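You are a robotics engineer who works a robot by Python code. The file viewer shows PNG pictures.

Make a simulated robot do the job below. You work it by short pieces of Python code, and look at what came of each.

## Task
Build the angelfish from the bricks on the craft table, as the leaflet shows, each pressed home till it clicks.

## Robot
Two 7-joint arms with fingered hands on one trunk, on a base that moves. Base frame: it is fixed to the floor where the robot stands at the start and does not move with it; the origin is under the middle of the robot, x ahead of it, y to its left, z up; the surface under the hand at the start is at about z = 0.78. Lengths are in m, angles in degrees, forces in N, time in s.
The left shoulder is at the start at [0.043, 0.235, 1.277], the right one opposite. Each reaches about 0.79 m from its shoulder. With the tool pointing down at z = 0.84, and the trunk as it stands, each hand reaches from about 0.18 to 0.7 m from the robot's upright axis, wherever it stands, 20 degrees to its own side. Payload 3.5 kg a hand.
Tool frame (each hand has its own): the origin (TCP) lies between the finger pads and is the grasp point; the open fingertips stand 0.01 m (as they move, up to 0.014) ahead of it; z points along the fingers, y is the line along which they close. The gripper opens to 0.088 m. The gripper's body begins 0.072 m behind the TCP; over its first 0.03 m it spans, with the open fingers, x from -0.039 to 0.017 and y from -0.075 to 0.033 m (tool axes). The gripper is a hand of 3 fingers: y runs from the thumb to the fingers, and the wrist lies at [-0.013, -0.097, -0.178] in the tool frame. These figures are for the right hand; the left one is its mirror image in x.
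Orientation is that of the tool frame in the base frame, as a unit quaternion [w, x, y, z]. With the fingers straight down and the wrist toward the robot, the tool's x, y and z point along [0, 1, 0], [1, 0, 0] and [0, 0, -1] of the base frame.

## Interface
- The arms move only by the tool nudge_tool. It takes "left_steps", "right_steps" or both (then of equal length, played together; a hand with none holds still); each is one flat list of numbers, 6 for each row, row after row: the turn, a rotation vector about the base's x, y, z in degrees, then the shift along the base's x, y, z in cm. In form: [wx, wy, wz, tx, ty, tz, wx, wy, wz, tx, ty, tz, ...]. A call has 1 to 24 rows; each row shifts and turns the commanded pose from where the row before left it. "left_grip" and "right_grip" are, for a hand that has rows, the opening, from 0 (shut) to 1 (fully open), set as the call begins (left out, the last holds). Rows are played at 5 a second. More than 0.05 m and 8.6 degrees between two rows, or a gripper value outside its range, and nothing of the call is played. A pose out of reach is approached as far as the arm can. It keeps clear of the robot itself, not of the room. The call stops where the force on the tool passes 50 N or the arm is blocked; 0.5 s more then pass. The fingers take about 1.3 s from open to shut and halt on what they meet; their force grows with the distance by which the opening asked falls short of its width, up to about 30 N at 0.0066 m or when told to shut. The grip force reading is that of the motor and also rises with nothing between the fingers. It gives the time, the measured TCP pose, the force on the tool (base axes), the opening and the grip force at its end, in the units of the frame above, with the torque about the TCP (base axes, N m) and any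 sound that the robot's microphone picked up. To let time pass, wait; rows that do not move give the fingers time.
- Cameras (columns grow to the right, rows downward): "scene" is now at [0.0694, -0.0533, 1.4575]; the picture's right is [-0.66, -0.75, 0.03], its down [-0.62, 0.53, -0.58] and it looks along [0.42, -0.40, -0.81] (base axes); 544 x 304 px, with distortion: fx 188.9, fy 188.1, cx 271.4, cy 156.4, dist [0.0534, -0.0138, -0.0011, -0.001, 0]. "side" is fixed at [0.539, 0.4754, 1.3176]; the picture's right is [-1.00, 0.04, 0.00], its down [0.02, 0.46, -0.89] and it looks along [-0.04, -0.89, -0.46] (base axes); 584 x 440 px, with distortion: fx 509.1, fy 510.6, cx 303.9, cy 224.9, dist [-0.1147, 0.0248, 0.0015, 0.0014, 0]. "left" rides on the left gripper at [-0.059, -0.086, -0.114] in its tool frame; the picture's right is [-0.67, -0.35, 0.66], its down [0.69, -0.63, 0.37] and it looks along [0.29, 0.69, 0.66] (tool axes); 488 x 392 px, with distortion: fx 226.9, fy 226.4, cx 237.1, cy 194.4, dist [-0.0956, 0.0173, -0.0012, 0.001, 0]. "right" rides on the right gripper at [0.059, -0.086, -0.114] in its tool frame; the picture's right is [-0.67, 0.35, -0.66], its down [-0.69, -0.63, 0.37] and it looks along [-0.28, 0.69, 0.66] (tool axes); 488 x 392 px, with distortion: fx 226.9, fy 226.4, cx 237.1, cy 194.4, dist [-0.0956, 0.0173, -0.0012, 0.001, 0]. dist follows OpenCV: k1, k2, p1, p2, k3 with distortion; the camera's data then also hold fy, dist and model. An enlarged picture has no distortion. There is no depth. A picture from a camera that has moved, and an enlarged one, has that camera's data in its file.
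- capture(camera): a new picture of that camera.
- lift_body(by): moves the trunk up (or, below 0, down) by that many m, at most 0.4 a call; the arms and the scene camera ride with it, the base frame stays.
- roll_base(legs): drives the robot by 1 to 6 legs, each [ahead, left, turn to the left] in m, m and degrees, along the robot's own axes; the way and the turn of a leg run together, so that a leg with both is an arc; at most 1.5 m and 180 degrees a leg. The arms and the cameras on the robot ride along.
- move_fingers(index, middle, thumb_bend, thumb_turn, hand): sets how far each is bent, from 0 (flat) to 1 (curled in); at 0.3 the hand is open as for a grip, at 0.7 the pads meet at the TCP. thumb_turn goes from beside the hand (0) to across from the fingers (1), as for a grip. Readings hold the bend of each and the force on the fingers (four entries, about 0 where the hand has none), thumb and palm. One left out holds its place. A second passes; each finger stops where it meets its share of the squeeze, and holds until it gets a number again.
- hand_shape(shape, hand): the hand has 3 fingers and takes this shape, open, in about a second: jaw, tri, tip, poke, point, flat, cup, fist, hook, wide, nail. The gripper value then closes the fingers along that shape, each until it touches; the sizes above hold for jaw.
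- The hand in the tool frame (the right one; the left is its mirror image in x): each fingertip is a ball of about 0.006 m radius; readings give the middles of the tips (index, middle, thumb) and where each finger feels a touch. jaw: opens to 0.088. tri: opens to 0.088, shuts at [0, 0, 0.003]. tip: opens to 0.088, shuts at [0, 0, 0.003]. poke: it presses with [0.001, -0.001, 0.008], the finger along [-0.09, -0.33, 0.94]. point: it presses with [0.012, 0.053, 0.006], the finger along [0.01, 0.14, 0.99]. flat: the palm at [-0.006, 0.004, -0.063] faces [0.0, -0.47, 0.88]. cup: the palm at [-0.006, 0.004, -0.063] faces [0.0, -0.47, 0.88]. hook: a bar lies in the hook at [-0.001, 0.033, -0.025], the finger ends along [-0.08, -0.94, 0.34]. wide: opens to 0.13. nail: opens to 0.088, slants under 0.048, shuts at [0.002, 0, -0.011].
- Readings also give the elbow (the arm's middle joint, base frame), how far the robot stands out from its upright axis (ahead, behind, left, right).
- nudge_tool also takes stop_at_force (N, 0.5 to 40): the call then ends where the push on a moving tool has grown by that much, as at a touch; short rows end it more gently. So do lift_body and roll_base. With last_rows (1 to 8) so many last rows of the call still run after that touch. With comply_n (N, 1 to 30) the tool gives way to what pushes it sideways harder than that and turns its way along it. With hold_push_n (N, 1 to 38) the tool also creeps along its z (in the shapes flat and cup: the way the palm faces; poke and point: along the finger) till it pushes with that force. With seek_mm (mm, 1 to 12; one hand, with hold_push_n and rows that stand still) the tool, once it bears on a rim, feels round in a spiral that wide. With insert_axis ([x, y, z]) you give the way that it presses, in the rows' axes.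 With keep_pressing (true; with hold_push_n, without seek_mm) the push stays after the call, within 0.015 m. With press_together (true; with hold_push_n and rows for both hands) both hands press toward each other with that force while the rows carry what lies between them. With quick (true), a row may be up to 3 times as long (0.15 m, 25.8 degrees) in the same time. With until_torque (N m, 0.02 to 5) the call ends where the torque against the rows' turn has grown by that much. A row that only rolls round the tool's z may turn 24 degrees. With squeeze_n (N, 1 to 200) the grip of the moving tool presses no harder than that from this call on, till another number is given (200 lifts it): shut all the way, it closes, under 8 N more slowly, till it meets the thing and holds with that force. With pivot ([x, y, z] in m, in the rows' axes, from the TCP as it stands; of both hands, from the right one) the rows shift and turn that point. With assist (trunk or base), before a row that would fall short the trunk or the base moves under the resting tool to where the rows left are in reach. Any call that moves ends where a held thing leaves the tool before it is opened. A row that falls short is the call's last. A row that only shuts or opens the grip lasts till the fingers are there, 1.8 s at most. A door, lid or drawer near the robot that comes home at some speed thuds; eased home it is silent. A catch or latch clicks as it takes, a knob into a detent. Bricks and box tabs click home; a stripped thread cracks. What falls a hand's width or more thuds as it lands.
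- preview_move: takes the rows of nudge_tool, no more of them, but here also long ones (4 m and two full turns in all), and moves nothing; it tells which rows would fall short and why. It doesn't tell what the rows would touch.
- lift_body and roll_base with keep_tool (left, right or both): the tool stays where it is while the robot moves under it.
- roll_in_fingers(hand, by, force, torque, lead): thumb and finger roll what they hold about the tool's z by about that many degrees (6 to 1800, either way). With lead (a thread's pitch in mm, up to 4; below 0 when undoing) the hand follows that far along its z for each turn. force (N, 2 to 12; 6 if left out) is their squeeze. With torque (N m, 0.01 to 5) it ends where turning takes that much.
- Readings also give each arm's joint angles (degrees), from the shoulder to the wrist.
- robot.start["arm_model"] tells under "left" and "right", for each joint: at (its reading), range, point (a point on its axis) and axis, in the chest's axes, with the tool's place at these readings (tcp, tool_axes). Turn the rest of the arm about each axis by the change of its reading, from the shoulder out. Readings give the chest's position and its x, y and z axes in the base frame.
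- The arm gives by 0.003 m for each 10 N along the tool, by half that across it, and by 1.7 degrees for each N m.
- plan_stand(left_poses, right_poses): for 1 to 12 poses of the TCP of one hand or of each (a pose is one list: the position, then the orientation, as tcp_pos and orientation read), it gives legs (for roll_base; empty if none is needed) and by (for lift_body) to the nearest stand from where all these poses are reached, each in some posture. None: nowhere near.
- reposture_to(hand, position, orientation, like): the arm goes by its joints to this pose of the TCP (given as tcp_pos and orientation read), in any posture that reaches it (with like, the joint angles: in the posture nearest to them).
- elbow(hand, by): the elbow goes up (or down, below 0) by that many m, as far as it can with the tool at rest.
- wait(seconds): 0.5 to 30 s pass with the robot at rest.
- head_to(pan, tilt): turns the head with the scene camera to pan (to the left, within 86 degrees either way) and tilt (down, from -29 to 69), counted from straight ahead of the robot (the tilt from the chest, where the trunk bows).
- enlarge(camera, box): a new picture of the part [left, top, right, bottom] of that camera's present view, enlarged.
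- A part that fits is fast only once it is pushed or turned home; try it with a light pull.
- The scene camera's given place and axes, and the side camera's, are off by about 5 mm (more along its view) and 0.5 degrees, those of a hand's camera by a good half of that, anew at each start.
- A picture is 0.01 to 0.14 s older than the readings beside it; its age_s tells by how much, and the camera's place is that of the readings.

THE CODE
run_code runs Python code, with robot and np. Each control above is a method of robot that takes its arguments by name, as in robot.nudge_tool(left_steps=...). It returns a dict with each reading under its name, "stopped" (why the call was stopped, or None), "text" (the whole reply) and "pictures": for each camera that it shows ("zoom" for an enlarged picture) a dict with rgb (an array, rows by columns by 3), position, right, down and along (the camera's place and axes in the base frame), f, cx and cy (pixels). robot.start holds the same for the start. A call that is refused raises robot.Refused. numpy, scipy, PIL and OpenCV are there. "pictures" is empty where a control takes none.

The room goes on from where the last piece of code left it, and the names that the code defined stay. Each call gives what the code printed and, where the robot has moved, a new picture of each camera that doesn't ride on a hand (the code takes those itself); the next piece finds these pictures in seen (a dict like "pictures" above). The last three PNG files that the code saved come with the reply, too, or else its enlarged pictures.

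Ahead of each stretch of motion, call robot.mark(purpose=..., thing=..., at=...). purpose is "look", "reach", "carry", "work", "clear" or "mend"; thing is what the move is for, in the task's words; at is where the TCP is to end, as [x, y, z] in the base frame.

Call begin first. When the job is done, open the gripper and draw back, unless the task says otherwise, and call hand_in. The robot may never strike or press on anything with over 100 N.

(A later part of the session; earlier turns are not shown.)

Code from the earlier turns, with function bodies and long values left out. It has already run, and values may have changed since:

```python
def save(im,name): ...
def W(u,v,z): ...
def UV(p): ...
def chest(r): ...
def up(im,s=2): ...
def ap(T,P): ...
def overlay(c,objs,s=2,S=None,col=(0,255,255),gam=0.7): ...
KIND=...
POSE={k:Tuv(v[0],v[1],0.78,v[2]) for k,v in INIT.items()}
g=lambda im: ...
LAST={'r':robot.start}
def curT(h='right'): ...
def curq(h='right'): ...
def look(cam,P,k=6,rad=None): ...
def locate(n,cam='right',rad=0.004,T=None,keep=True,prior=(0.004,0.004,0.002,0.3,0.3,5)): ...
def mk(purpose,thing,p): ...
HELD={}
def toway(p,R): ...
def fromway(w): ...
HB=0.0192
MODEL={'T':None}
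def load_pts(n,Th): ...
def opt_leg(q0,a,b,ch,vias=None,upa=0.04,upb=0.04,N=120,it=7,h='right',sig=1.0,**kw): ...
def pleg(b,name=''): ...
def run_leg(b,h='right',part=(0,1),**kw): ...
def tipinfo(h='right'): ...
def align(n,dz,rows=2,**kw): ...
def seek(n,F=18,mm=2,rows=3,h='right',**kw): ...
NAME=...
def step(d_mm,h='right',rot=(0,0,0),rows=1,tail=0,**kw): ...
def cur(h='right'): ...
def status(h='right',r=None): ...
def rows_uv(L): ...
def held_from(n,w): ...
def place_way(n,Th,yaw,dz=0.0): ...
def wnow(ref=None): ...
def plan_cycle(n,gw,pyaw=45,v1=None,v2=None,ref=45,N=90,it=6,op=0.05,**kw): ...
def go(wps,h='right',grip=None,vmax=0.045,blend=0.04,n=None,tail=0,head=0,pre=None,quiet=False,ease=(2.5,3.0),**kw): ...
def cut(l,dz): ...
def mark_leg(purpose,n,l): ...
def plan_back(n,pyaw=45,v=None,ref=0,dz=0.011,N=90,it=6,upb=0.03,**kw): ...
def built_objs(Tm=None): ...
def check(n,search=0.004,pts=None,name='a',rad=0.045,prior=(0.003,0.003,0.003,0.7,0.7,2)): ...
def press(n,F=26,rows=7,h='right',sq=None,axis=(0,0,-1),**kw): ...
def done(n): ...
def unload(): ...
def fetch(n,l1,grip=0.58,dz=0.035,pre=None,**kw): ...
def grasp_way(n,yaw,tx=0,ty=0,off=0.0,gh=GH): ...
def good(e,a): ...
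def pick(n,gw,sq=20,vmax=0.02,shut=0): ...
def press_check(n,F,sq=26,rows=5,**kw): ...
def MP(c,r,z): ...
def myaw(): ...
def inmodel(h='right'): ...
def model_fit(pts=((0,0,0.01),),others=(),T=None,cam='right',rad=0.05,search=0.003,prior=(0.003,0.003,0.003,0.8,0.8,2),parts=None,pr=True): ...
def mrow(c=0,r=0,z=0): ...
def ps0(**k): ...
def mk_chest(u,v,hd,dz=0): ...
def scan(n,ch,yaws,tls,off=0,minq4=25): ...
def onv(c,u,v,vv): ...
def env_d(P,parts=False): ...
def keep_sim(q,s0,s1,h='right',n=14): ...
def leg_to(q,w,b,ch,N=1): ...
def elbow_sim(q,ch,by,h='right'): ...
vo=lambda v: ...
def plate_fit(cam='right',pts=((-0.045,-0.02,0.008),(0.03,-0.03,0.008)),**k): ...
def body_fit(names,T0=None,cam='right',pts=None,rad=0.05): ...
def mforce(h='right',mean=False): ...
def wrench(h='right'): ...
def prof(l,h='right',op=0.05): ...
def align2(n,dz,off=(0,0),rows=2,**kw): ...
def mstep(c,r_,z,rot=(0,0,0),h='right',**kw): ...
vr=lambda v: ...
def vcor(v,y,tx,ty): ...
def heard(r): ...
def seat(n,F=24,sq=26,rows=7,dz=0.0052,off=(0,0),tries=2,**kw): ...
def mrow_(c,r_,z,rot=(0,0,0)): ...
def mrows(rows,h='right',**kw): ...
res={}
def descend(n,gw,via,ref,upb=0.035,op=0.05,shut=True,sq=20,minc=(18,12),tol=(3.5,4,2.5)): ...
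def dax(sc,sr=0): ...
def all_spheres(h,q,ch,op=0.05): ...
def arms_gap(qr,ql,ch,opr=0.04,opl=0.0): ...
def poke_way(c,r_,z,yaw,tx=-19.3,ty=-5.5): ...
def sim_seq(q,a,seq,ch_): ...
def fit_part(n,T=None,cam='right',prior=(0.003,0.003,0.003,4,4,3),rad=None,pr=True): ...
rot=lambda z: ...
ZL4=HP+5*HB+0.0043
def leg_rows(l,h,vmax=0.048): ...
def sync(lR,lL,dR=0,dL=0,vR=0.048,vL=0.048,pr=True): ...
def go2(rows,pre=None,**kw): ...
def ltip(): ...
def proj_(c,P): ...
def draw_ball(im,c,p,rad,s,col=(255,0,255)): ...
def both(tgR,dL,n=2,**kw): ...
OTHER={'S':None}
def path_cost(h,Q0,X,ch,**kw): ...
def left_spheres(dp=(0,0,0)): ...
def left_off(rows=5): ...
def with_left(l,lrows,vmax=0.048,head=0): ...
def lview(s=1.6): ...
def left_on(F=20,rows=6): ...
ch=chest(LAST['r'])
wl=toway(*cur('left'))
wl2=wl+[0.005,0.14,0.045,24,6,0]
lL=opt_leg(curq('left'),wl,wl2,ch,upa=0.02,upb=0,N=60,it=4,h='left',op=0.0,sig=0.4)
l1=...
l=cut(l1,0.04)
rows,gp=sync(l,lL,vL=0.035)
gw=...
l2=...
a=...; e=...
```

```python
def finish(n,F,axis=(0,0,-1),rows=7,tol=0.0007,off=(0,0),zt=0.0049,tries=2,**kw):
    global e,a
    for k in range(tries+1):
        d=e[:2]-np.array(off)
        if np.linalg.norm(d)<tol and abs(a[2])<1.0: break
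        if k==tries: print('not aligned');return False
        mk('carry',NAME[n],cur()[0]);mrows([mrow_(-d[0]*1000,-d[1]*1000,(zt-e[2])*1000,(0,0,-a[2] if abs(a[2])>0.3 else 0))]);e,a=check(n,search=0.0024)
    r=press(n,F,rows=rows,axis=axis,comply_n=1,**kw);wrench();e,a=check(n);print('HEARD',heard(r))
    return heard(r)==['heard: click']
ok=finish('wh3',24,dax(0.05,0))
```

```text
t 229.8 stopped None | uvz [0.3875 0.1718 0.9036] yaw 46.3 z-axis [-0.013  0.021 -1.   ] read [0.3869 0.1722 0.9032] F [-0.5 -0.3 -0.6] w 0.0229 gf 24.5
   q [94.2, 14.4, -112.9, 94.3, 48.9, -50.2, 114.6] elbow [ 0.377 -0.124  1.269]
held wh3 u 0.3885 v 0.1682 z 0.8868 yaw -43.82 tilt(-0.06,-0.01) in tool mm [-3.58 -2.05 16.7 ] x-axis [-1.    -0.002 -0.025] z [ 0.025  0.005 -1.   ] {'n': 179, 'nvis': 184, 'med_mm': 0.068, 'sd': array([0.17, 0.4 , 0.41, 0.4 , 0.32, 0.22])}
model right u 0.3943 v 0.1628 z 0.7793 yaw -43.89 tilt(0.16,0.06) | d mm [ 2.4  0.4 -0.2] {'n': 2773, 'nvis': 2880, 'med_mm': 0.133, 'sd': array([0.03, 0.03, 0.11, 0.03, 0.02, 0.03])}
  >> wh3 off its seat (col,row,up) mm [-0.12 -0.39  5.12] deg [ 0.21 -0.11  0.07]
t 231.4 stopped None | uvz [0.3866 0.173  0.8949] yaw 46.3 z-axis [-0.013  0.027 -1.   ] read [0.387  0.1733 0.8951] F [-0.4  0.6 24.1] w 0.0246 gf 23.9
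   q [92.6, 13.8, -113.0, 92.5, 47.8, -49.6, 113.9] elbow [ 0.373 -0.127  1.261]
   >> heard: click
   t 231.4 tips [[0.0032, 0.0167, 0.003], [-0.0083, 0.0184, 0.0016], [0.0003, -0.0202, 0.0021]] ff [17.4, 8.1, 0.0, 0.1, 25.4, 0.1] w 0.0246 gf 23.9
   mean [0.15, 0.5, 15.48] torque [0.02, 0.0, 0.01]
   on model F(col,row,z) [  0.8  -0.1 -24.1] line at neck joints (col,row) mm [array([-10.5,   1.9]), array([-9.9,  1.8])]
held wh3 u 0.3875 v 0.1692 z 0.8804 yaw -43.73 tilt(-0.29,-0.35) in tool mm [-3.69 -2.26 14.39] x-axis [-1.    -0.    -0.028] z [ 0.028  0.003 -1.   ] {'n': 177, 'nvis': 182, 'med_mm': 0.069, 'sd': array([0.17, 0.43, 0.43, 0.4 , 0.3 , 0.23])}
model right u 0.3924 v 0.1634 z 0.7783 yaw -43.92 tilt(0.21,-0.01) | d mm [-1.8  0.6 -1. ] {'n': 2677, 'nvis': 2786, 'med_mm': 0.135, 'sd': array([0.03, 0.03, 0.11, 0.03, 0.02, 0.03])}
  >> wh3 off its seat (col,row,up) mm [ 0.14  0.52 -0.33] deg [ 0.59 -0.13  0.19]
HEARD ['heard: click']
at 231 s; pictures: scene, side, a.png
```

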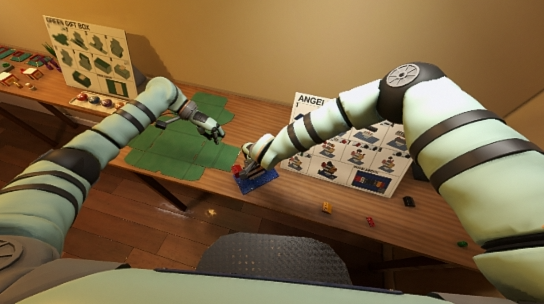

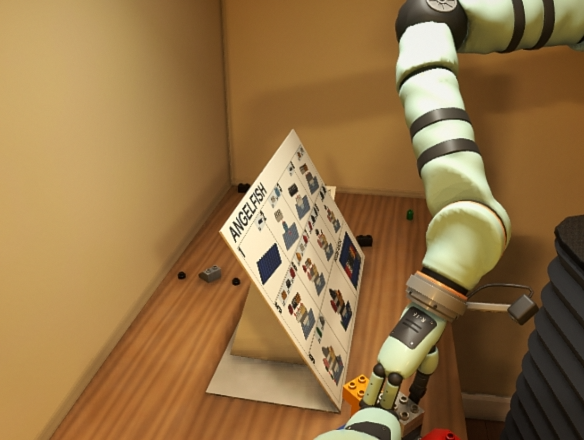

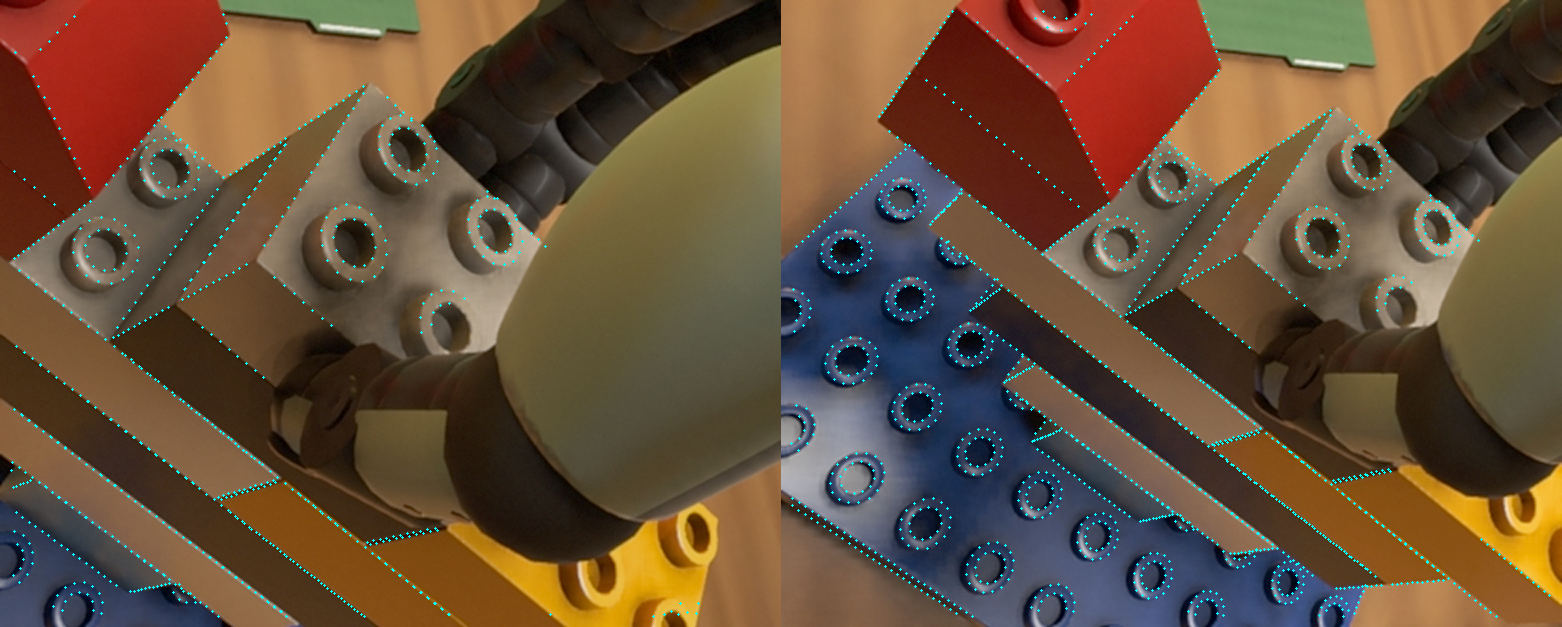

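```python
done('wh3');ch=chest(LAST['r']);OTHER['S']=left_spheres()
for tx,ty in ((0,8),(5,8),(0,0)):
    gw=grasp_way('orS',-1,tx,ty,off=0.003,gh=0.0165)
    l1=opt_leg(curq(),wnow(45),gw,ch,upa=0.04,upb=0.05,skip=('orS',),N=110,it=6,endm=0.01);pleg(l1,str((tx,ty)));res[tx,ty]=l1
    Th=held_from('orS',gw);pw=place_way('orS',Th,45,0.024)
    lb=opt_leg(l1['Q'][-1],gw,pw,ch,upa=0.04,upb=0.02,skip=('orS',),load=load_pts('orS',Th),N=80,it=5,op=0.03,endm=0.01);pleg(lb,'   back')
```

```text
(0, 8) cost 0.60 arm/hand/self/joint/err/viol/len [143  75  29  20   0   0  50  51] qend [  44   53 -100  120   20  -86  149]
   back cost 0.38 arm/hand/self/joint/err/viol/len [143  87  29  16   0   0  34  87] qend [ 79  28 -96  96  54 -50  90]
(5, 8) cost 0.57 arm/hand/self/joint/err/viol/len [146  73  44  19   0   0  49  53] qend [  51   53 -105  120   25  -80  150]
   back cost 0.36 arm/hand/self/joint/err/viol/len [146  83  44  19   0   0  34  87] qend [  86   25 -102   92   64  -45   88]
(0, 0) cost 0.83 arm/hand/self/joint/err/viol/len [146  73  19  19   0   0  50  52] qend [  50   47 -105  119   32  -97  153]
   back cost 0.59 arm/hand/self/joint/err/viol/len [146  88  19  17   0   0  34  82] qend [ 80  25 -96  96  54 -60  93]
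at 231 s; pictures: none, as the robot has not moved
```

```python
gw=grasp_way('orS',-1,3,8,off=0.003,gh=0.0165)
l1=opt_leg(curq(),wnow(45),gw,ch,upa=0.04,upb=0.05,skip=('orS',),N=130,it=7,endm=0.01);pleg(l1);print(l1['X'][::10].round(3))
l=cut(l1,0.04);mark_leg('reach','orS',l);r=run_leg(l,grip=0.58,pre=unload()+[(0,0,0)],vmax=0.048)
T,c=locate('orS',rad=0.005,prior=(0.004,0.004,0.004,0.4,0.4,5));POSE['orS']=T
gw=grasp_way('orS',-1,3,8,off=0.003,gh=0.0165);descend('orS',gw,list(gw[:3]+[0,0.002,0.026]),0,upb=0.018,tol=(2.2,4,2.4))
```

```text
cost 0.55 arm/hand/self/joint/err/viol/len [145  67  38  20   0   0  46  52] qend [  49   53 -105  120   23  -83  151]
[[ 0.387  0.173  0.895 46.288 -0.637  1.607]
 [ 0.388  0.17   0.936 46.736 -0.622  1.645]
 [ 0.397  0.153  0.95  49.622 -0.512  1.95 ]
 [ 0.41   0.117  0.945 52.089 -0.206  3.513]
 [ 0.411  0.071  0.922 47.444  0.229  7.015]
 [ 0.394  0.005  0.875 33.629  0.157  9.634]
 [ 0.367 -0.063  0.829 16.329  0.308  9.977]
 [ 0.349 -0.103  0.82   4.701  1.806  8.895]
 [ 0.341 -0.117  0.815 -0.025  2.868  8.099]]
t 234.9 stopped None | uvz [ 0.3556 -0.0927  0.8207] yaw 8.4 z-axis [-0.05   0.16  -0.986] read [ 0.3563 -0.0927  0.821 ] F [0.2 0.4 0.3] w 0.0494 gf 0.1
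   q [55.0, 53.0, -105.6, 122.0, 22.1, -77.4, 144.5] elbow [ 0.326 -0.377  1.158]
   rows 14 err mm [ 0.9 -1.4 -0. ] deg [0.08 0.36 0.05]
orS right u 0.3387 v -0.1226 z 0.7784 yaw -90.55 tilt(-0.09,0.04) | d mm [ 0.5 -0.2 -0.9] {'n': 80, 'nvis': 92, 'med_mm': 0.035, 'sd': array([0.52, 0.46, 1.22, 0.3 , 0.35, 0.41])}
 cost 0.11 arm/hand/self/joint/err/viol/len [144  73  36  21   0   0   6 337] qend [  49   53 -105  120   23  -83  151]
t 236.1 stopped None | uvz [ 0.3414 -0.1191  0.7951] yaw -0.4 z-axis [-0.053  0.136 -0.989] read [ 0.3409 -0.1183  0.7924] F [-0.1 -0.7  0.5] w 0.0494 gf 0.0
   q [49.1, 52.1, -104.7, 119.9, 23.8, -83.9, 151.5] elbow [ 0.307 -0.385  1.135]
   rows 4 err mm [0.4 0.4 0.2] deg [-0.22  0.12  0.17]
orS right u 0.3390 v -0.1229 z 0.7796 yaw -90.36 tilt(-0.26,0.20) | d mm [ 0.3 -0.2  1.1] {'n': 166, 'nvis': 168, 'med_mm': 0.059, 'sd': array([0.15, 0.39, 0.5 , 0.29, 0.24, 0.23])}
in tool [-5.9 -1.5 14.9] expected [-5.5 -1.4 16. ]
t 238.0 stopped None | uvz [ 0.3411 -0.1191  0.7951] yaw -0.4 z-axis [-0.053  0.135 -0.989] read [ 0.3408 -0.1184  0.7924] F [ 0.4  0.8 -0.1] w 0.025 gf 20.2
   q [49.1, 52.0, -104.7, 119.9, 23.8, -83.9, 151.5] elbow [ 0.307 -0.385  1.135]
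   tips [[0.0053, 0.0177, 0.003], [-0.0092, 0.0177, 0.0033], [-0.0007, -0.0208, 0.0017]] ff [12.2, 7.2, 0.1, 0.0, 19.2, 0.1]
held orS u 0.3386 v -0.1228 z 0.7800 yaw -91.03 tilt(0.81,0.44) in tool mm [-5.74 -1.7  14.56] x-axis [-0.99  -0.012 -0.142] z [ 0.143 -0.04  -0.989] {'n': 138, 'nvis': 144, 'med_mm': 0.052, 'sd': array([0.19, 0.58, 0.67, 0.53, 0.32, 0.25])}
at 238 s; pictures: scene, side, a.png
```

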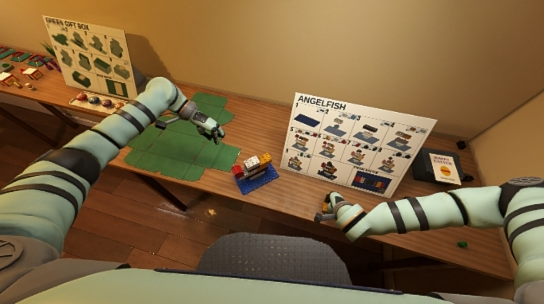

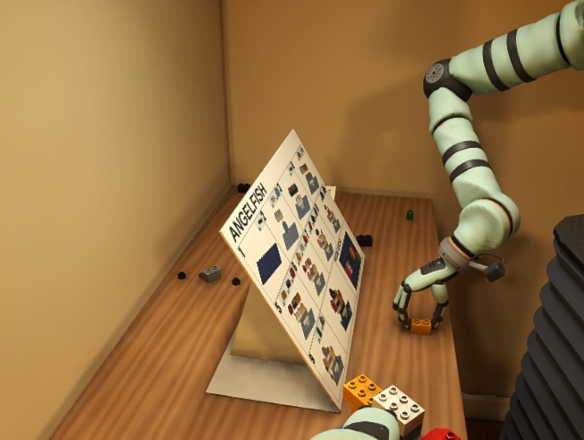

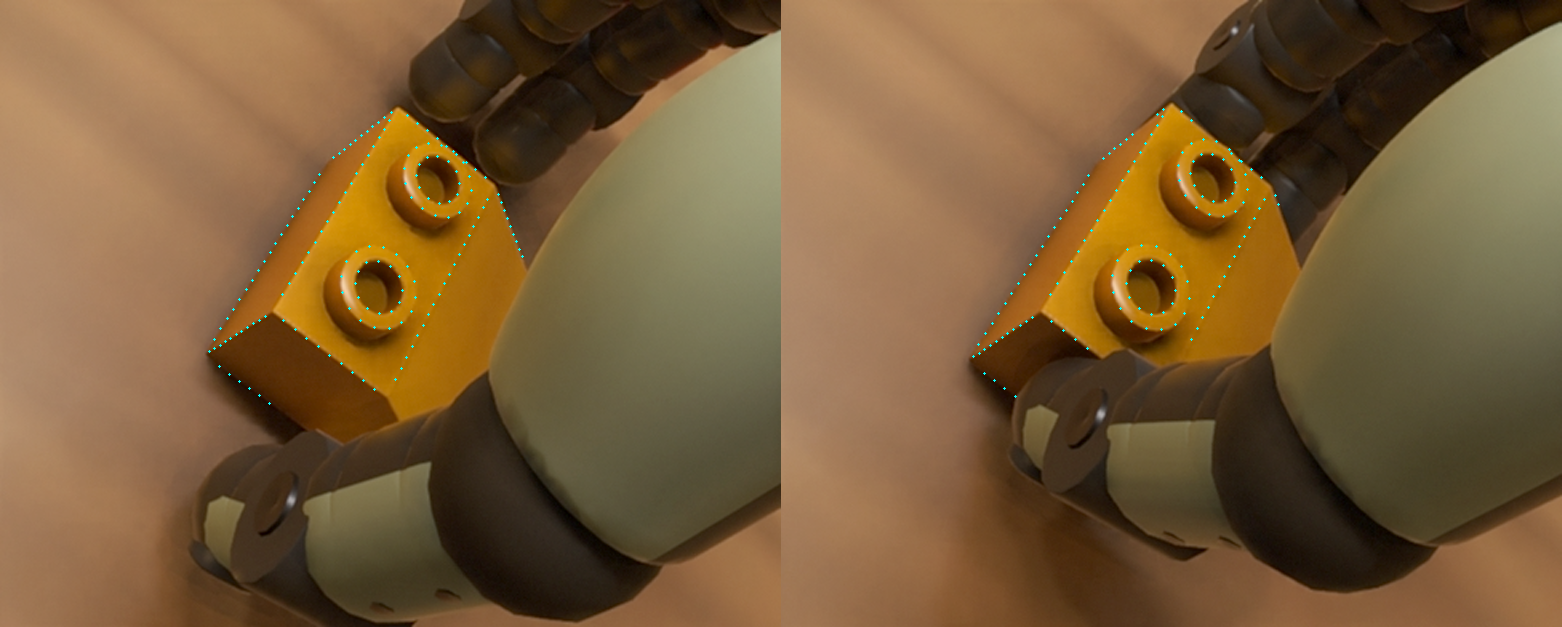

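```python
def plan_to(n,dz,off=(0,0),pyaw=45,v=None,ref=0,upa=0.04,upb=0.02,N=110,it=6,**kw):
    pw=place_way(n,HELD[n],pyaw,dz);pw[:3]+=UV(MODEL['T'][:3,:3]@np.r_[off,0])
    l=opt_leg(curq(),wnow(ref),pw,chest(LAST['r']),vias=v,upa=upa,upb=upb,skip=(n,),load=load_pts(n,HELD[n]),N=N,it=it,op=0.03,endm=0.01,**kw);pleg(l,'  back ');return l
l2=plan_to('orS',0.026,(0.002,0),v=[[0.36,-0.06,0.88],[0.39,0.03,0.93],[0.41,0.10,0.945]],sig=0.5);print(l2['X'][::10].round(3))
if l2['info'][5]<1:
    mark_leg('carry','orS',l2);r=run_leg(l2,vmax=0.048,grip=0,squeeze_n=23);e,a=check('orS',name=None)
    if e[0]>0.0003:
        align2('orS',0.0058,(0.0008,0),rows=4);e,a=check('orS',search=0.0024)
```

```text
back  cost 0.35 arm/hand/self/joint/err/viol/len [144  84  38  19   0   0  34  88] qend [  85   27 -102   94   57  -44   91]
[[ 0.341 -0.119  0.795 -0.353  3.101  7.768]
 [ 0.342 -0.116  0.815  0.389  3.083  7.783]
 [ 0.349 -0.092  0.838  5.386  2.967  7.888]
 [ 0.365 -0.046  0.872 14.666  2.783  8.077]
 [ 0.387  0.007  0.91  24.631  2.654  8.235]
 [ 0.403  0.054  0.933 33.116  2.573  8.192]
 [ 0.409  0.093  0.938 39.608  2.514  8.099]
 [ 0.414  0.126  0.936 44.363  2.462  8.237]
 [ 0.416  0.142  0.931 46.531  2.437  8.36 ]]
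t 241.0 stopped None | uvz [0.4145 0.1435 0.9234] yaw 46.6 z-axis [-0.134  0.073 -0.988] read [0.4137 0.1424 0.9233] F [ 0.1  0.  -0.1] w 0.0231 gf 22.9
   q [85.3, 27.1, -101.2, 96.0, 56.8, -45.6, 92.6] elbow [ 0.388 -0.205  1.242]
   rows 10 err mm [-1.9 -0.4  1.6] deg [ 0.2  -0.06 -0.24]
held orS u 0.4153 v 0.1388 z 0.9081 yaw -45.39 tilt(1.01,0.49) in tool mm [-6.08 -2.32 14.63] x-axis [-0.99  -0.034 -0.14 ] z [ 0.141 -0.021 -0.99 ] {'n': 149, 'nvis': 150, 'med_mm': 0.077, 'sd': array([0.19, 0.57, 0.64, 0.51, 0.34, 0.23])}
model right u 0.3927 v 0.1628 z 0.7785 yaw -43.90 tilt(0.10,0.01) | d mm [ 0.3 -0.6  0.2] {'n': 2984, 'nvis': 3143, 'med_mm': 0.138, 'sd': array([0.03, 0.03, 0.1 , 0.02, 0.02, 0.03])}
  >> orS off its seat (col,row,up) mm [ 0.77 -1.83 27.25] deg [-0.98  0.31 -1.49]
t 242.1 stopped None | uvz [0.417  0.1433 0.902 ] yaw 48.0 z-axis [-0.119  0.078 -0.99 ] read [0.4158 0.1436 0.9012] F [0.9 0.9 0.3] w 0.0223 gf 23.4
   q [81.9, 25.8, -101.4, 93.2, 52.4, -43.7, 91.1] elbow [ 0.387 -0.199  1.226]
   rows 4 err mm [ 1.6 -1.4  0.1] deg [-0.02 -0.08 -0.08]
held orS u 0.4187 v 0.1383 z 0.8869 yaw -42.58 tilt(-0.37,0.33) in tool mm [-6.67 -2.2  14.42] x-axis [-0.989 -0.009 -0.149] z [ 0.149 -0.021 -0.989] {'n': 145, 'nvis': 147, 'med_mm': 0.088, 'sd': array([0.22, 0.57, 0.62, 0.51, 0.36, 0.25])}
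model right u 0.3937 v 0.1618 z 0.7799 yaw -43.89 tilt(0.10,0.01) | d mm [ 1.  -1.   1.4] {'n': 2841, 'nvis': 2970, 'med_mm': 0.142, 'sd': array([0.03, 0.03, 0.09, 0.03, 0.02, 0.03])}
  >> orS off its seat (col,row,up) mm [2.15 0.26 4.59] deg [ 0.09 -0.56  1.31]
at 242 s; pictures: scene, side, a.png
```

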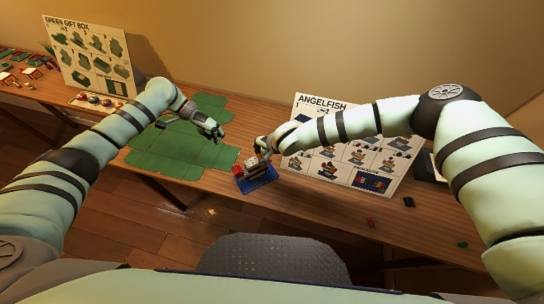

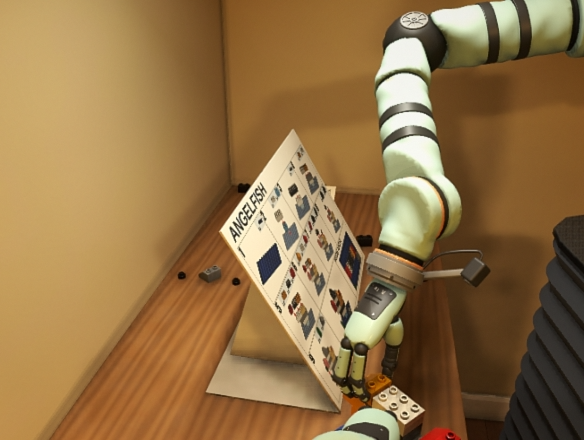

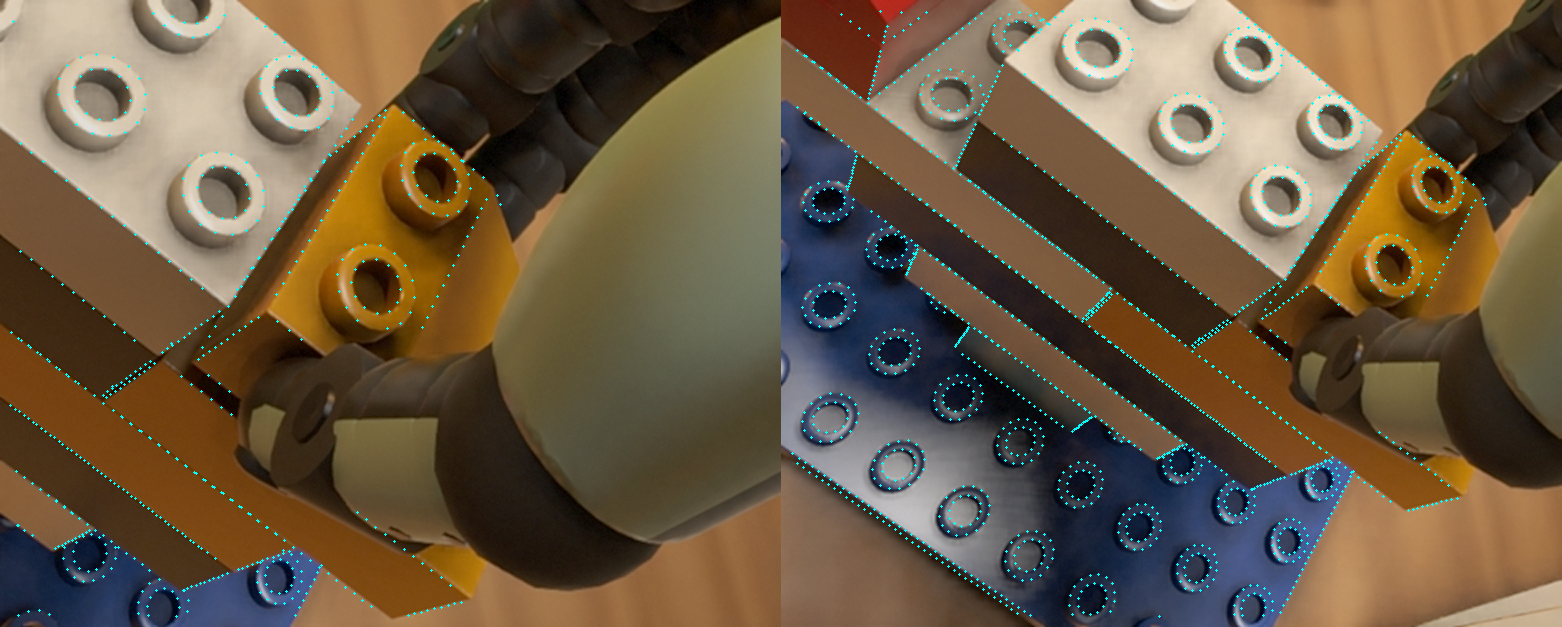

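```python
ok=finish('orS',22,dax(-0.16,0),off=(0.0003,0),zt=0.005)
```

```text
t 242.6 stopped None | uvz [0.4162 0.145  0.9006] yaw 47.0 z-axis [-0.119  0.078 -0.99 ] read [0.4146 0.1443 0.9015] F [-0.2  0.3  1.3] w 0.0223 gf 23.1
   q [81.6, 25.6, -101.0, 93.3, 52.2, -45.0, 92.5] elbow [ 0.386 -0.202  1.222]
held orS u 0.4175 v 0.1399 z 0.8859 yaw -43.23 tilt(0.07,0.45) in tool mm [-6.47 -2.55 14.05] x-axis [-0.989 -0.003 -0.145] z [ 0.145 -0.018 -0.989] {'n': 128, 'nvis': 145, 'med_mm': 0.071, 'sd': array([0.24, 0.6 , 0.64, 0.51, 0.43, 0.26])}
model right u 0.3933 v 0.1627 z 0.7785 yaw -43.87 tilt(0.17,0.09) | d mm [-0.4  0.9 -1.4] {'n': 2846, 'nvis': 2992, 'med_mm': 0.145, 'sd': array([0.03, 0.03, 0.09, 0.03, 0.02, 0.03])}
  >> orS off its seat (col,row,up) mm [ 1.14 -0.08  5.01] deg [-0.19 -0.32  0.64]
t 243.2 stopped None | uvz [0.4149 0.1463 0.9021] yaw 46.0 z-axis [-0.117  0.078 -0.99 ] read [0.4144 0.1463 0.9021] F [-0.2  0.3  0.6] w 0.0222 gf 23.0
   q [81.5, 25.1, -100.7, 93.3, 52.3, -46.3, 93.8] elbow [ 0.386 -0.198  1.22 ]
held orS u 0.4168 v 0.1411 z 0.8866 yaw -44.20 tilt(-0.39,0.92) in tool mm [-7.06 -2.03 14.73] x-axis [-0.988 -0.004 -0.154] z [ 0.154 -0.019 -0.988] {'n': 128, 'nvis': 144, 'med_mm': 0.088, 'sd': array([0.25, 0.63, 0.67, 0.54, 0.44, 0.29])}
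model right u 0.3931 v 0.1626 z 0.7799 yaw -43.93 tilt(0.08,0.12) | d mm [-0.2 -0.1  1.4] {'n': 2841, 'nvis': 2985, 'med_mm': 0.137, 'sd': array([0.03, 0.03, 0.09, 0.03, 0.02, 0.03])}
  >> orS off its seat (col,row,up) mm [0.08 0.7  4.31] deg [-0.24 -0.89 -0.27]
not aligned
at 243 s; pictures: scene, side, a.png
```

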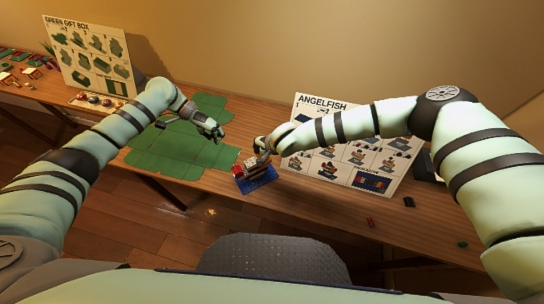

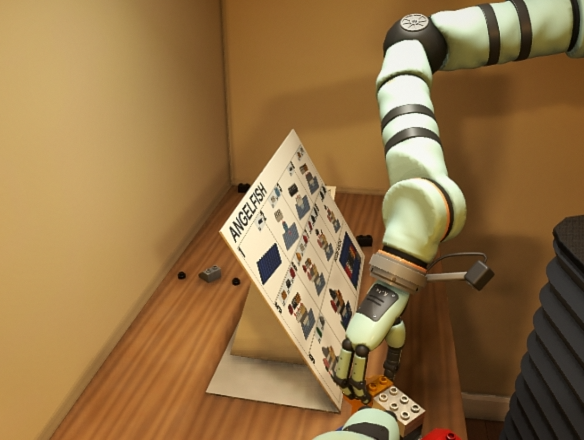

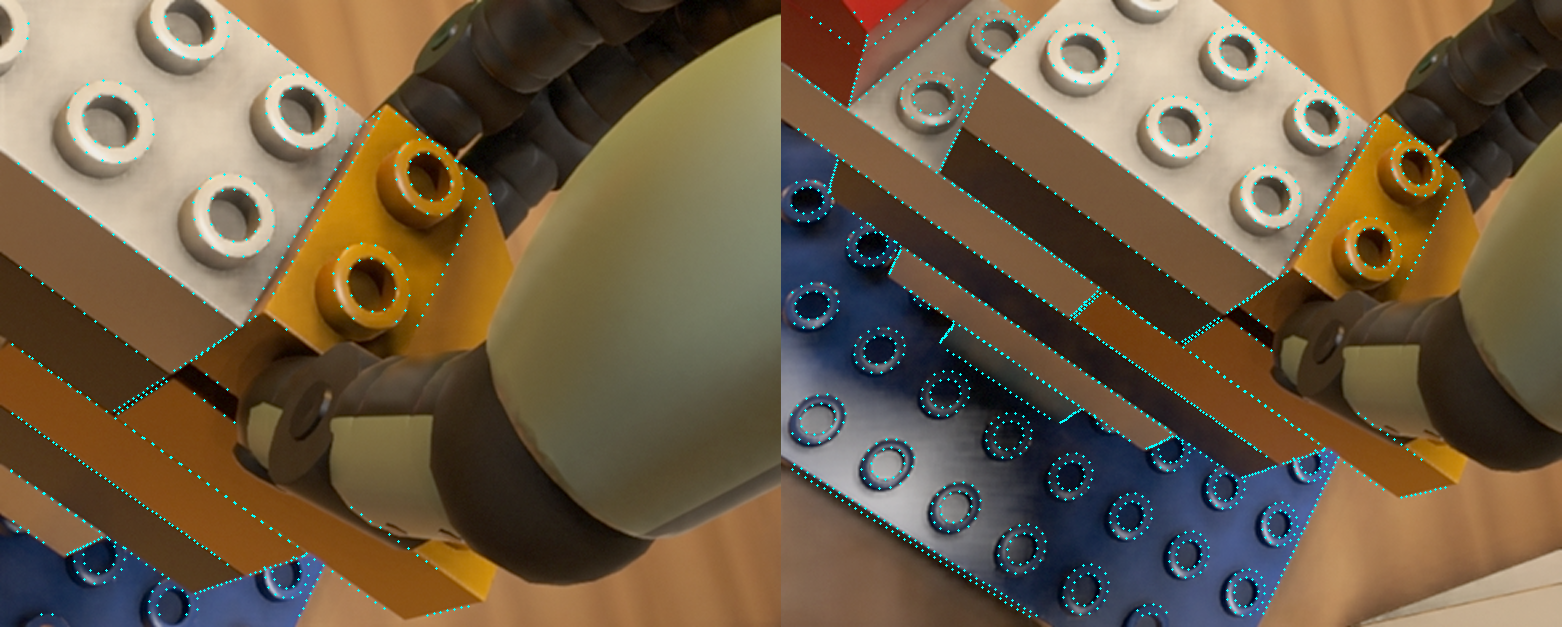

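```python
r=press('orS',22,rows=7,axis=dax(-0.16,-0.02),comply_n=1);wrench();e,a=check('orS');print('HEARD',heard(r))
```

```text
t 244.7 stopped None | uvz [0.4141 0.1471 0.8951] yaw 46.1 z-axis [-0.114  0.08  -0.99 ] read [0.4136 0.1478 0.8945] F [ 3.4 -3.  20.5] w 0.0229 gf 23.3
   q [80.4, 24.5, -100.6, 92.2, 51.2, -46.0, 93.5] elbow [ 0.382 -0.198  1.213]
   >> heard: click
   t 244.7 tips [[0.004, 0.0172, 0.0028], [-0.0104, 0.0186, 0.003], [-0.0003, -0.0197, 0.0021]] ff [15.4, 10.1, 0.0, 0.1, 24.5, 0.0] w 0.0229 gf 23.3
   mean [2.39, -2.42, 15.1] torque [-0.02, -0.02, 0.04]
   on model F(col,row,z) [ -4.5  -0.1 -20.5] line at neck joints (col,row) mm [array([7.7, 2.8]), array([3.5, 2.7])]
held orS u 0.4146 v 0.1413 z 0.8829 yaw -44.28 tilt(0.64,-0.01) in tool mm [-5.94 -3.61 11.51] x-axis [-0.992 -0.007 -0.129] z [ 0.129 -0.014 -0.992] {'n': 126, 'nvis': 148, 'med_mm': 0.112, 'sd': array([0.23, 0.65, 0.69, 0.52, 0.43, 0.29])}
model right u 0.3927 v 0.1635 z 0.7789 yaw -43.84 tilt(0.17,0.14) | d mm [-0.4  0.9 -1. ] {'n': 2776, 'nvis': 2913, 'med_mm': 0.139, 'sd': array([0.03, 0.03, 0.09, 0.03, 0.02, 0.03])}
  >> orS off its seat (col,row,up) mm [-0.88 -1.31  1.64] deg [-0.22  0.44 -0.44]
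HEARD ['heard: click']
at 245 s; pictures: scene, side, a.png
```

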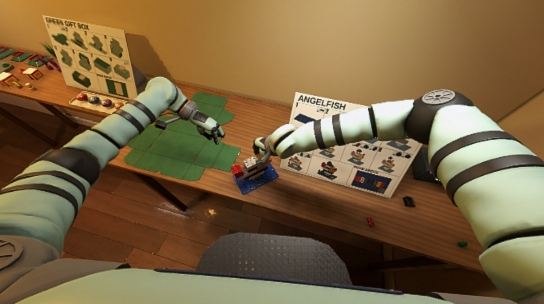

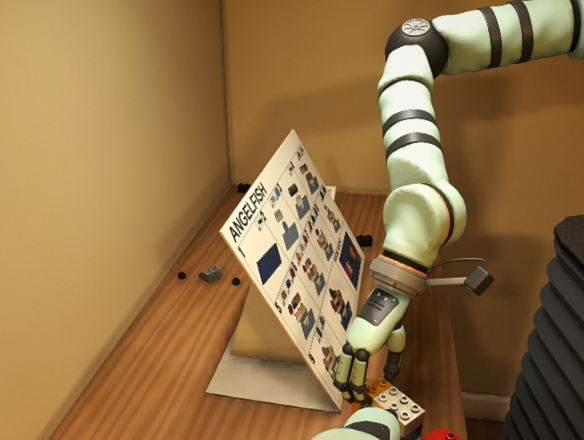

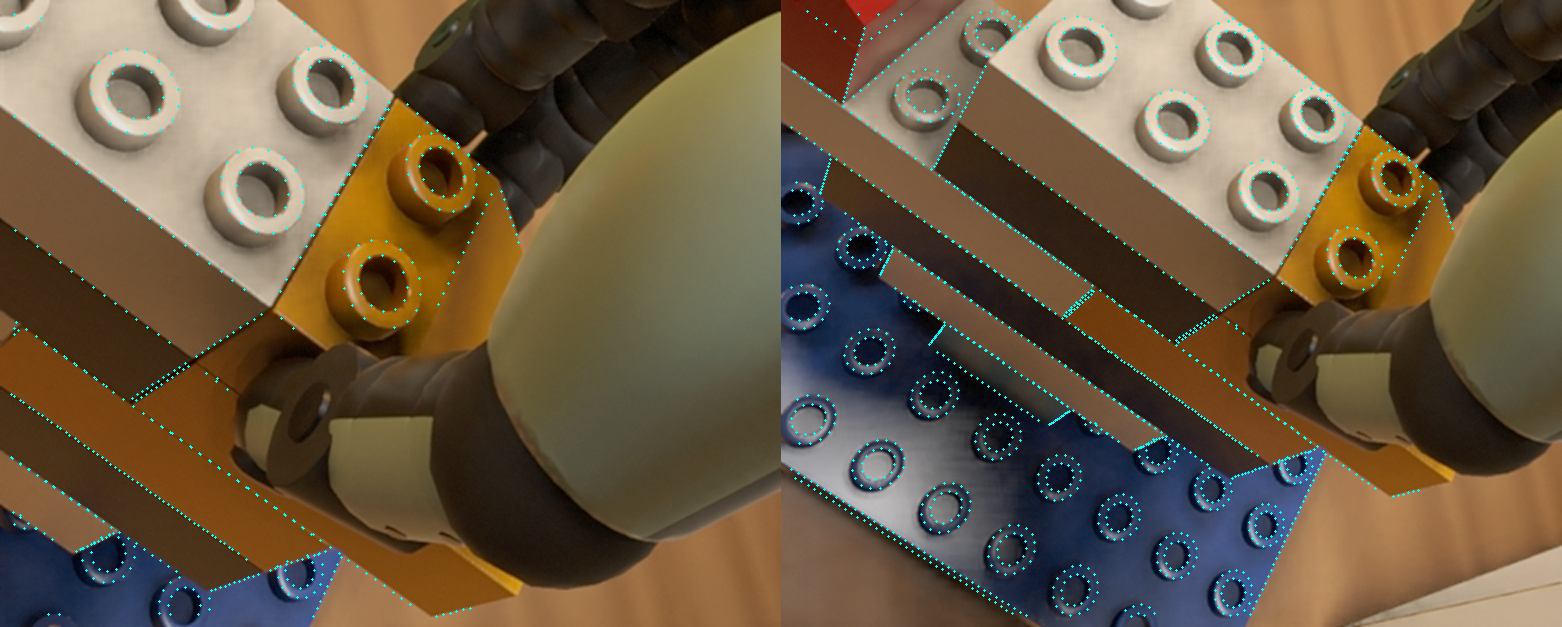

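```python
done('orS');ch=chest(LAST['r']);OTHER['S']=left_spheres();res={}
for yaw,tx,ty in ((24.5,0,0),(24.5,2,0),(204.5,0,0)):
    gw=grasp_way('redP',yaw,tx,ty,off=-0.001,gh=0.0125)
    l1=opt_leg(curq(),wnow(45),gw,ch,upa=0.04,upb=0.06,skip=('redP',),N=110,it=6,endm=0.01);pleg(l1,str((yaw,tx,ty)));res[yaw,tx,ty]=l1
    Th=held_from('redP',gw);pw=place_way('redP',Th,45,0.014)
    lb=opt_leg(l1['Q'][-1],gw,pw,ch,upa=0.04,upb=0.03,skip=('redP',),load=load_pts('redP',Th),N=80,it=5,op=0.03,endm=0.01);pleg(lb,'   back');print('   ',gw.round(3),pw.round(3),(Th[:3,3]*1000).round(1))
    wl=poke_way(-0.008,0.008,ZL4+HB,-100);ql=opt_leg(curq('left'),toway(*cur('left')),wl,ch,upa=0,upb=0.03,N=40,it=3,h='left',op=0.0)['Q'][-1];print('    gap to left',arms_gap(lb['Q'][-1],ql,ch),ql.round())
```

```text
(24.5, 0, 0) cost 0.55 arm/hand/self/joint/err/viol/len [132  68  84  17   0   0  52  84] qend [  39   78 -104  118  -15  -45  125]
   back cost 0.48 arm/hand/self/joint/err/viol/len [132  74  78  18   0   0  47 106] qend [  82   27 -100   94   52  -53   92]
    [ 0.336 -0.271  0.792 24.521  0.     0.   ] [ 0.435  0.127  0.908 46.163  0.221  0.031] [ 0.  -2.  12.5]
    gap to left (17, (np.int64(9), np.int64(7))) [  43.   32.  -41.   69.  139. -102.  -53.]
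(24.5, 2, 0) cost 0.54 arm/hand/self/joint/err/viol/len [132  74  75  14   0   0  52  85] qend [  38   79 -102  118  -10  -44  120]
   back cost 0.48 arm/hand/self/joint/err/viol/len [133  75  92  19   0   0  47 106] qend [  85   26 -103   93   56  -51   92]
    [ 0.336 -0.271  0.792 24.521  2.     0.   ] [ 0.435  0.127  0.908 46.165  2.221  0.031] [ 0.  -1.8 12.5]
    gap to left (17, (np.int64(9), np.int64(7))) [  43.   32.  -41.   69.  139. -102.  -53.]
(204.5, 0, 0) cost 1.07 arm/hand/self/joint/err/viol/len [ 59  38 126  26   2   0  97  83] qend [  54   58  -97   94  119  -92 -121]
   back cost 1.02 arm/hand/self/joint/err/viol/len [ 59  38  97  26   1   0  95 106] qend [ 68  27 -83  94  53 -64  80]
    [  0.332  -0.273   0.792 204.521   0.      0.   ] [ 0.435  0.127  0.908 46.163  0.221  0.031] [ 0.  -2.  12.5]
    gap to left (17, (np.int64(9), np.int64(7))) [  43.   32.  -41.   69.  139. -102.  -53.]
at 245 s; pictures: none, as the robot has not moved
```

```python
def unload2():
    F=np.array(LAST['r']['right_force']);d=UV(F)*[0.2,0.2,0.25];return [tuple(d),(0,0,0),(0,0,0)]
print(unload2())
l1=res[24.5,0,0];print(l1['X'][::8].round(3))
l=cut(l1,0.03);mark_leg('reach','redP',l);r=run_leg(l,grip=0.52,pre=unload2(),vmax=0.048)
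T,c=locate('redP',rad=0.005,prior=(0.004,0.004,0.004,0.4,0.4,5));POSE['redP']=T;save(overlay(c,[(KIND['redP'],T)],2),'a');tipinfo()
cz=look('side',ap(MODEL['T'],[0.02,0,0.11]),k=6);save(up(cz['rgb'],1.5),'b')
```

```text
[(np.float64(0.6716597193687007), np.float64(-0.5990602819229117), np.float64(5.125)), (0, 0, 0), (0, 0, 0)]
[[ 0.414  0.147  0.895 46.148  1.217  7.892]
 [ 0.414  0.145  0.933 45.948  1.206  7.862]
 [ 0.415  0.13   0.946 44.549  1.128  7.651]
 [ 0.416  0.092  0.941 41.416  0.943  7.015]
 [ 0.414  0.03   0.922 37.734  0.675  5.559]
 [ 0.407 -0.047  0.897 34.683  0.328  3.505]
 [ 0.395 -0.11   0.876 32.908 -0.137  2.146]
 [ 0.379 -0.154  0.863 31.808 -0.557  1.735]
 [ 0.361 -0.2    0.849 29.514 -0.562  1.232]
 [ 0.345 -0.245  0.833 26.472 -0.244  0.488]
 [ 0.337 -0.267  0.817 24.813 -0.036  0.073]
 [ 0.336 -0.271  0.795 24.522 -0.     0.   ]]
t 249.2 stopped None | uvz [ 0.3378 -0.2644  0.8196] yaw 24.9 z-axis [-0.006  0.008 -1.   ] read [ 0.3386 -0.2649  0.8196] F [ 0.2 -0.3  0.1] w 0.0447 gf 0.1
   q [41.5, 81.8, -104.1, 123.5, -10.1, -46.0, 121.3] elbow [ 0.235 -0.493  1.223]
   rows 16 err mm [-0.7 -0.3 -1.3] deg [ 0.34  0.35 -0.17]
redP right u 0.3344 v -0.2730 z 0.7781 yaw 24.93 tilt(-0.07,0.08) | d mm [ 0.1 -1.  -1.2] {'n': 103, 'nvis': 106, 'med_mm': 0.051, 'sd': array([0.44, 0.29, 0.76, 0.37, 0.37, 0.34])}
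   t 249.2 tips [[0.0055, 0.0285, 0.0033], [-0.0094, 0.0293, 0.0033], [-0.0005, -0.0285, 0.0023]] ff [0.0, 0.1, 0.1, 0.1, 0.1, 0.0] w 0.0447 gf 0.1
at 249 s; pictures: scene, side, a.png, b.png
```

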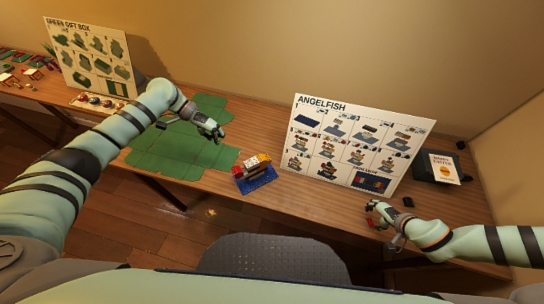

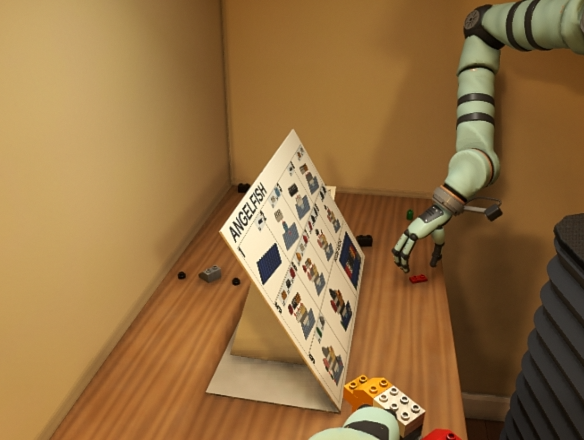

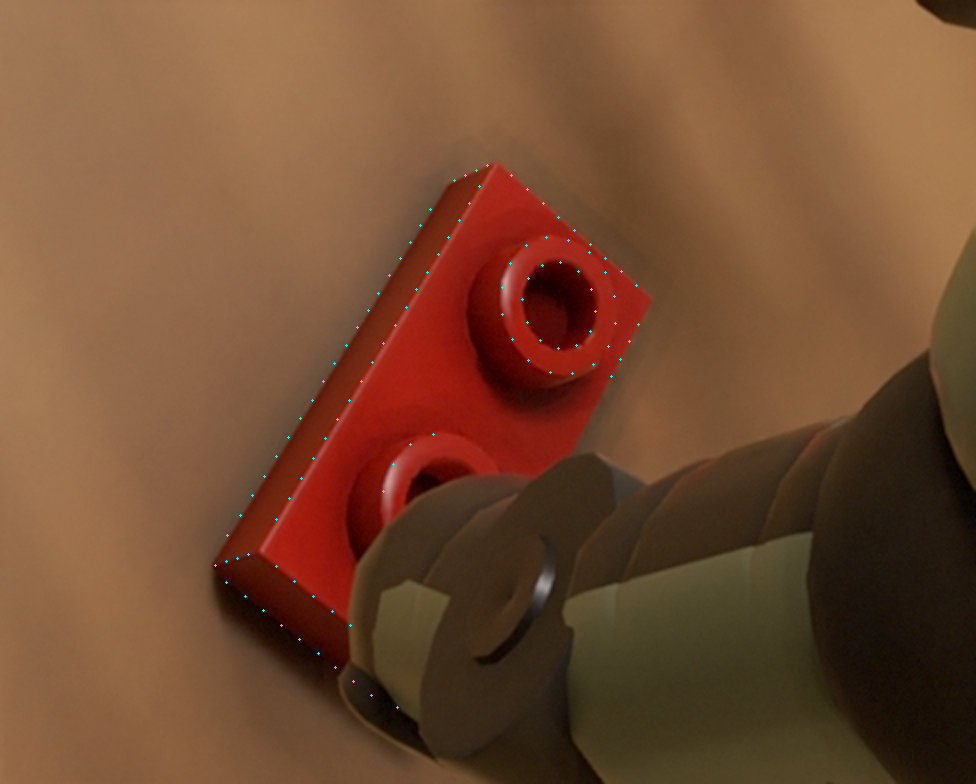

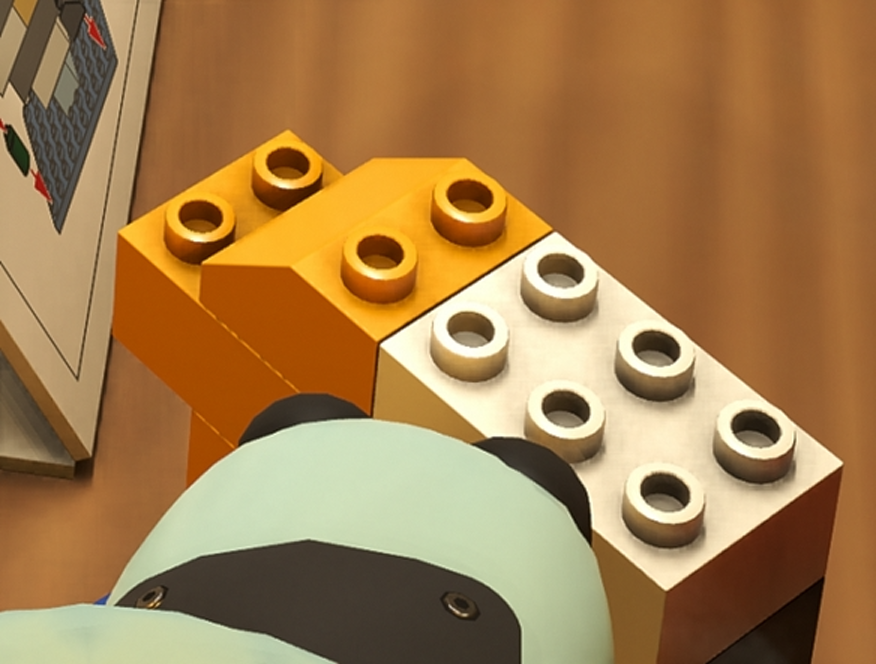

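```python
gw=grasp_way('redP',24.9,0,0,off=0.0007,gh=0.0140)
p,R=fromway(gw);mk('reach',NAME['redP'],p);go([(p+[0,0,0.012],R),(p,R)],vmax=0.015,blend=0.008)
T,c=locate('redP',rad=0.003,prior=(0.004,0.004,0.004,0.4,0.4,5));POSE['redP']=T;print('in tool',(ap(np.linalg.inv(curT()),T[:3,3])*1000).round(1))
def tips_img(c,s=2,h='right',dz=0.0025,dy=-0.0005):
    im=np.ascontiguousarray(up((255*(c['rgb']/255.)**0.6).astype(np.uint8),s))
    for t in LAST['r'][h+'_fingertips']: draw_ball(im,c,ap(curT(h),np.array(t)+[0,dy,dz]),0.006,s)
    return im
c2=look('right',ap(T,[0,0,0.008]),rad=0.036);save(np.hstack([overlay(c,[(KIND['redP'],T)],1.6),tips_img(c2,1.6)]),'a')
save(up(g(look('side',ap(T,[0,0,0.01]),k=6)['rgb']),2),'b')
```

```text
t 250.3 stopped None | uvz [ 0.3359 -0.2711  0.7925] yaw 24.9 z-axis [-0.003 -0.002 -1.   ] read [ 0.3353 -0.27    0.7917] F [ 0.2 -0.7  0.1] w 0.0447 gf 0.1
   q [37.6, 78.2, -102.7, 118.1, -14.0, -45.4, 123.3] elbow [ 0.231 -0.488  1.204]
   rows 3 err mm [ 0.4 -0.4  0.3] deg [-0.13  0.18 -0.07]
redP right u 0.3348 v -0.2736 z 0.7796 yaw 24.88 tilt(-0.22,0.12) | d mm [ 0.4 -0.6  1.4] {'n': 126, 'nvis': 126, 'med_mm': 0.057, 'sd': array([0.48, 0.3 , 0.64, 0.35, 0.34, 0.32])}
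in tool [-1.8 -2.1 12.9]
at 250 s; pictures: scene, side, a.png, b.png
```

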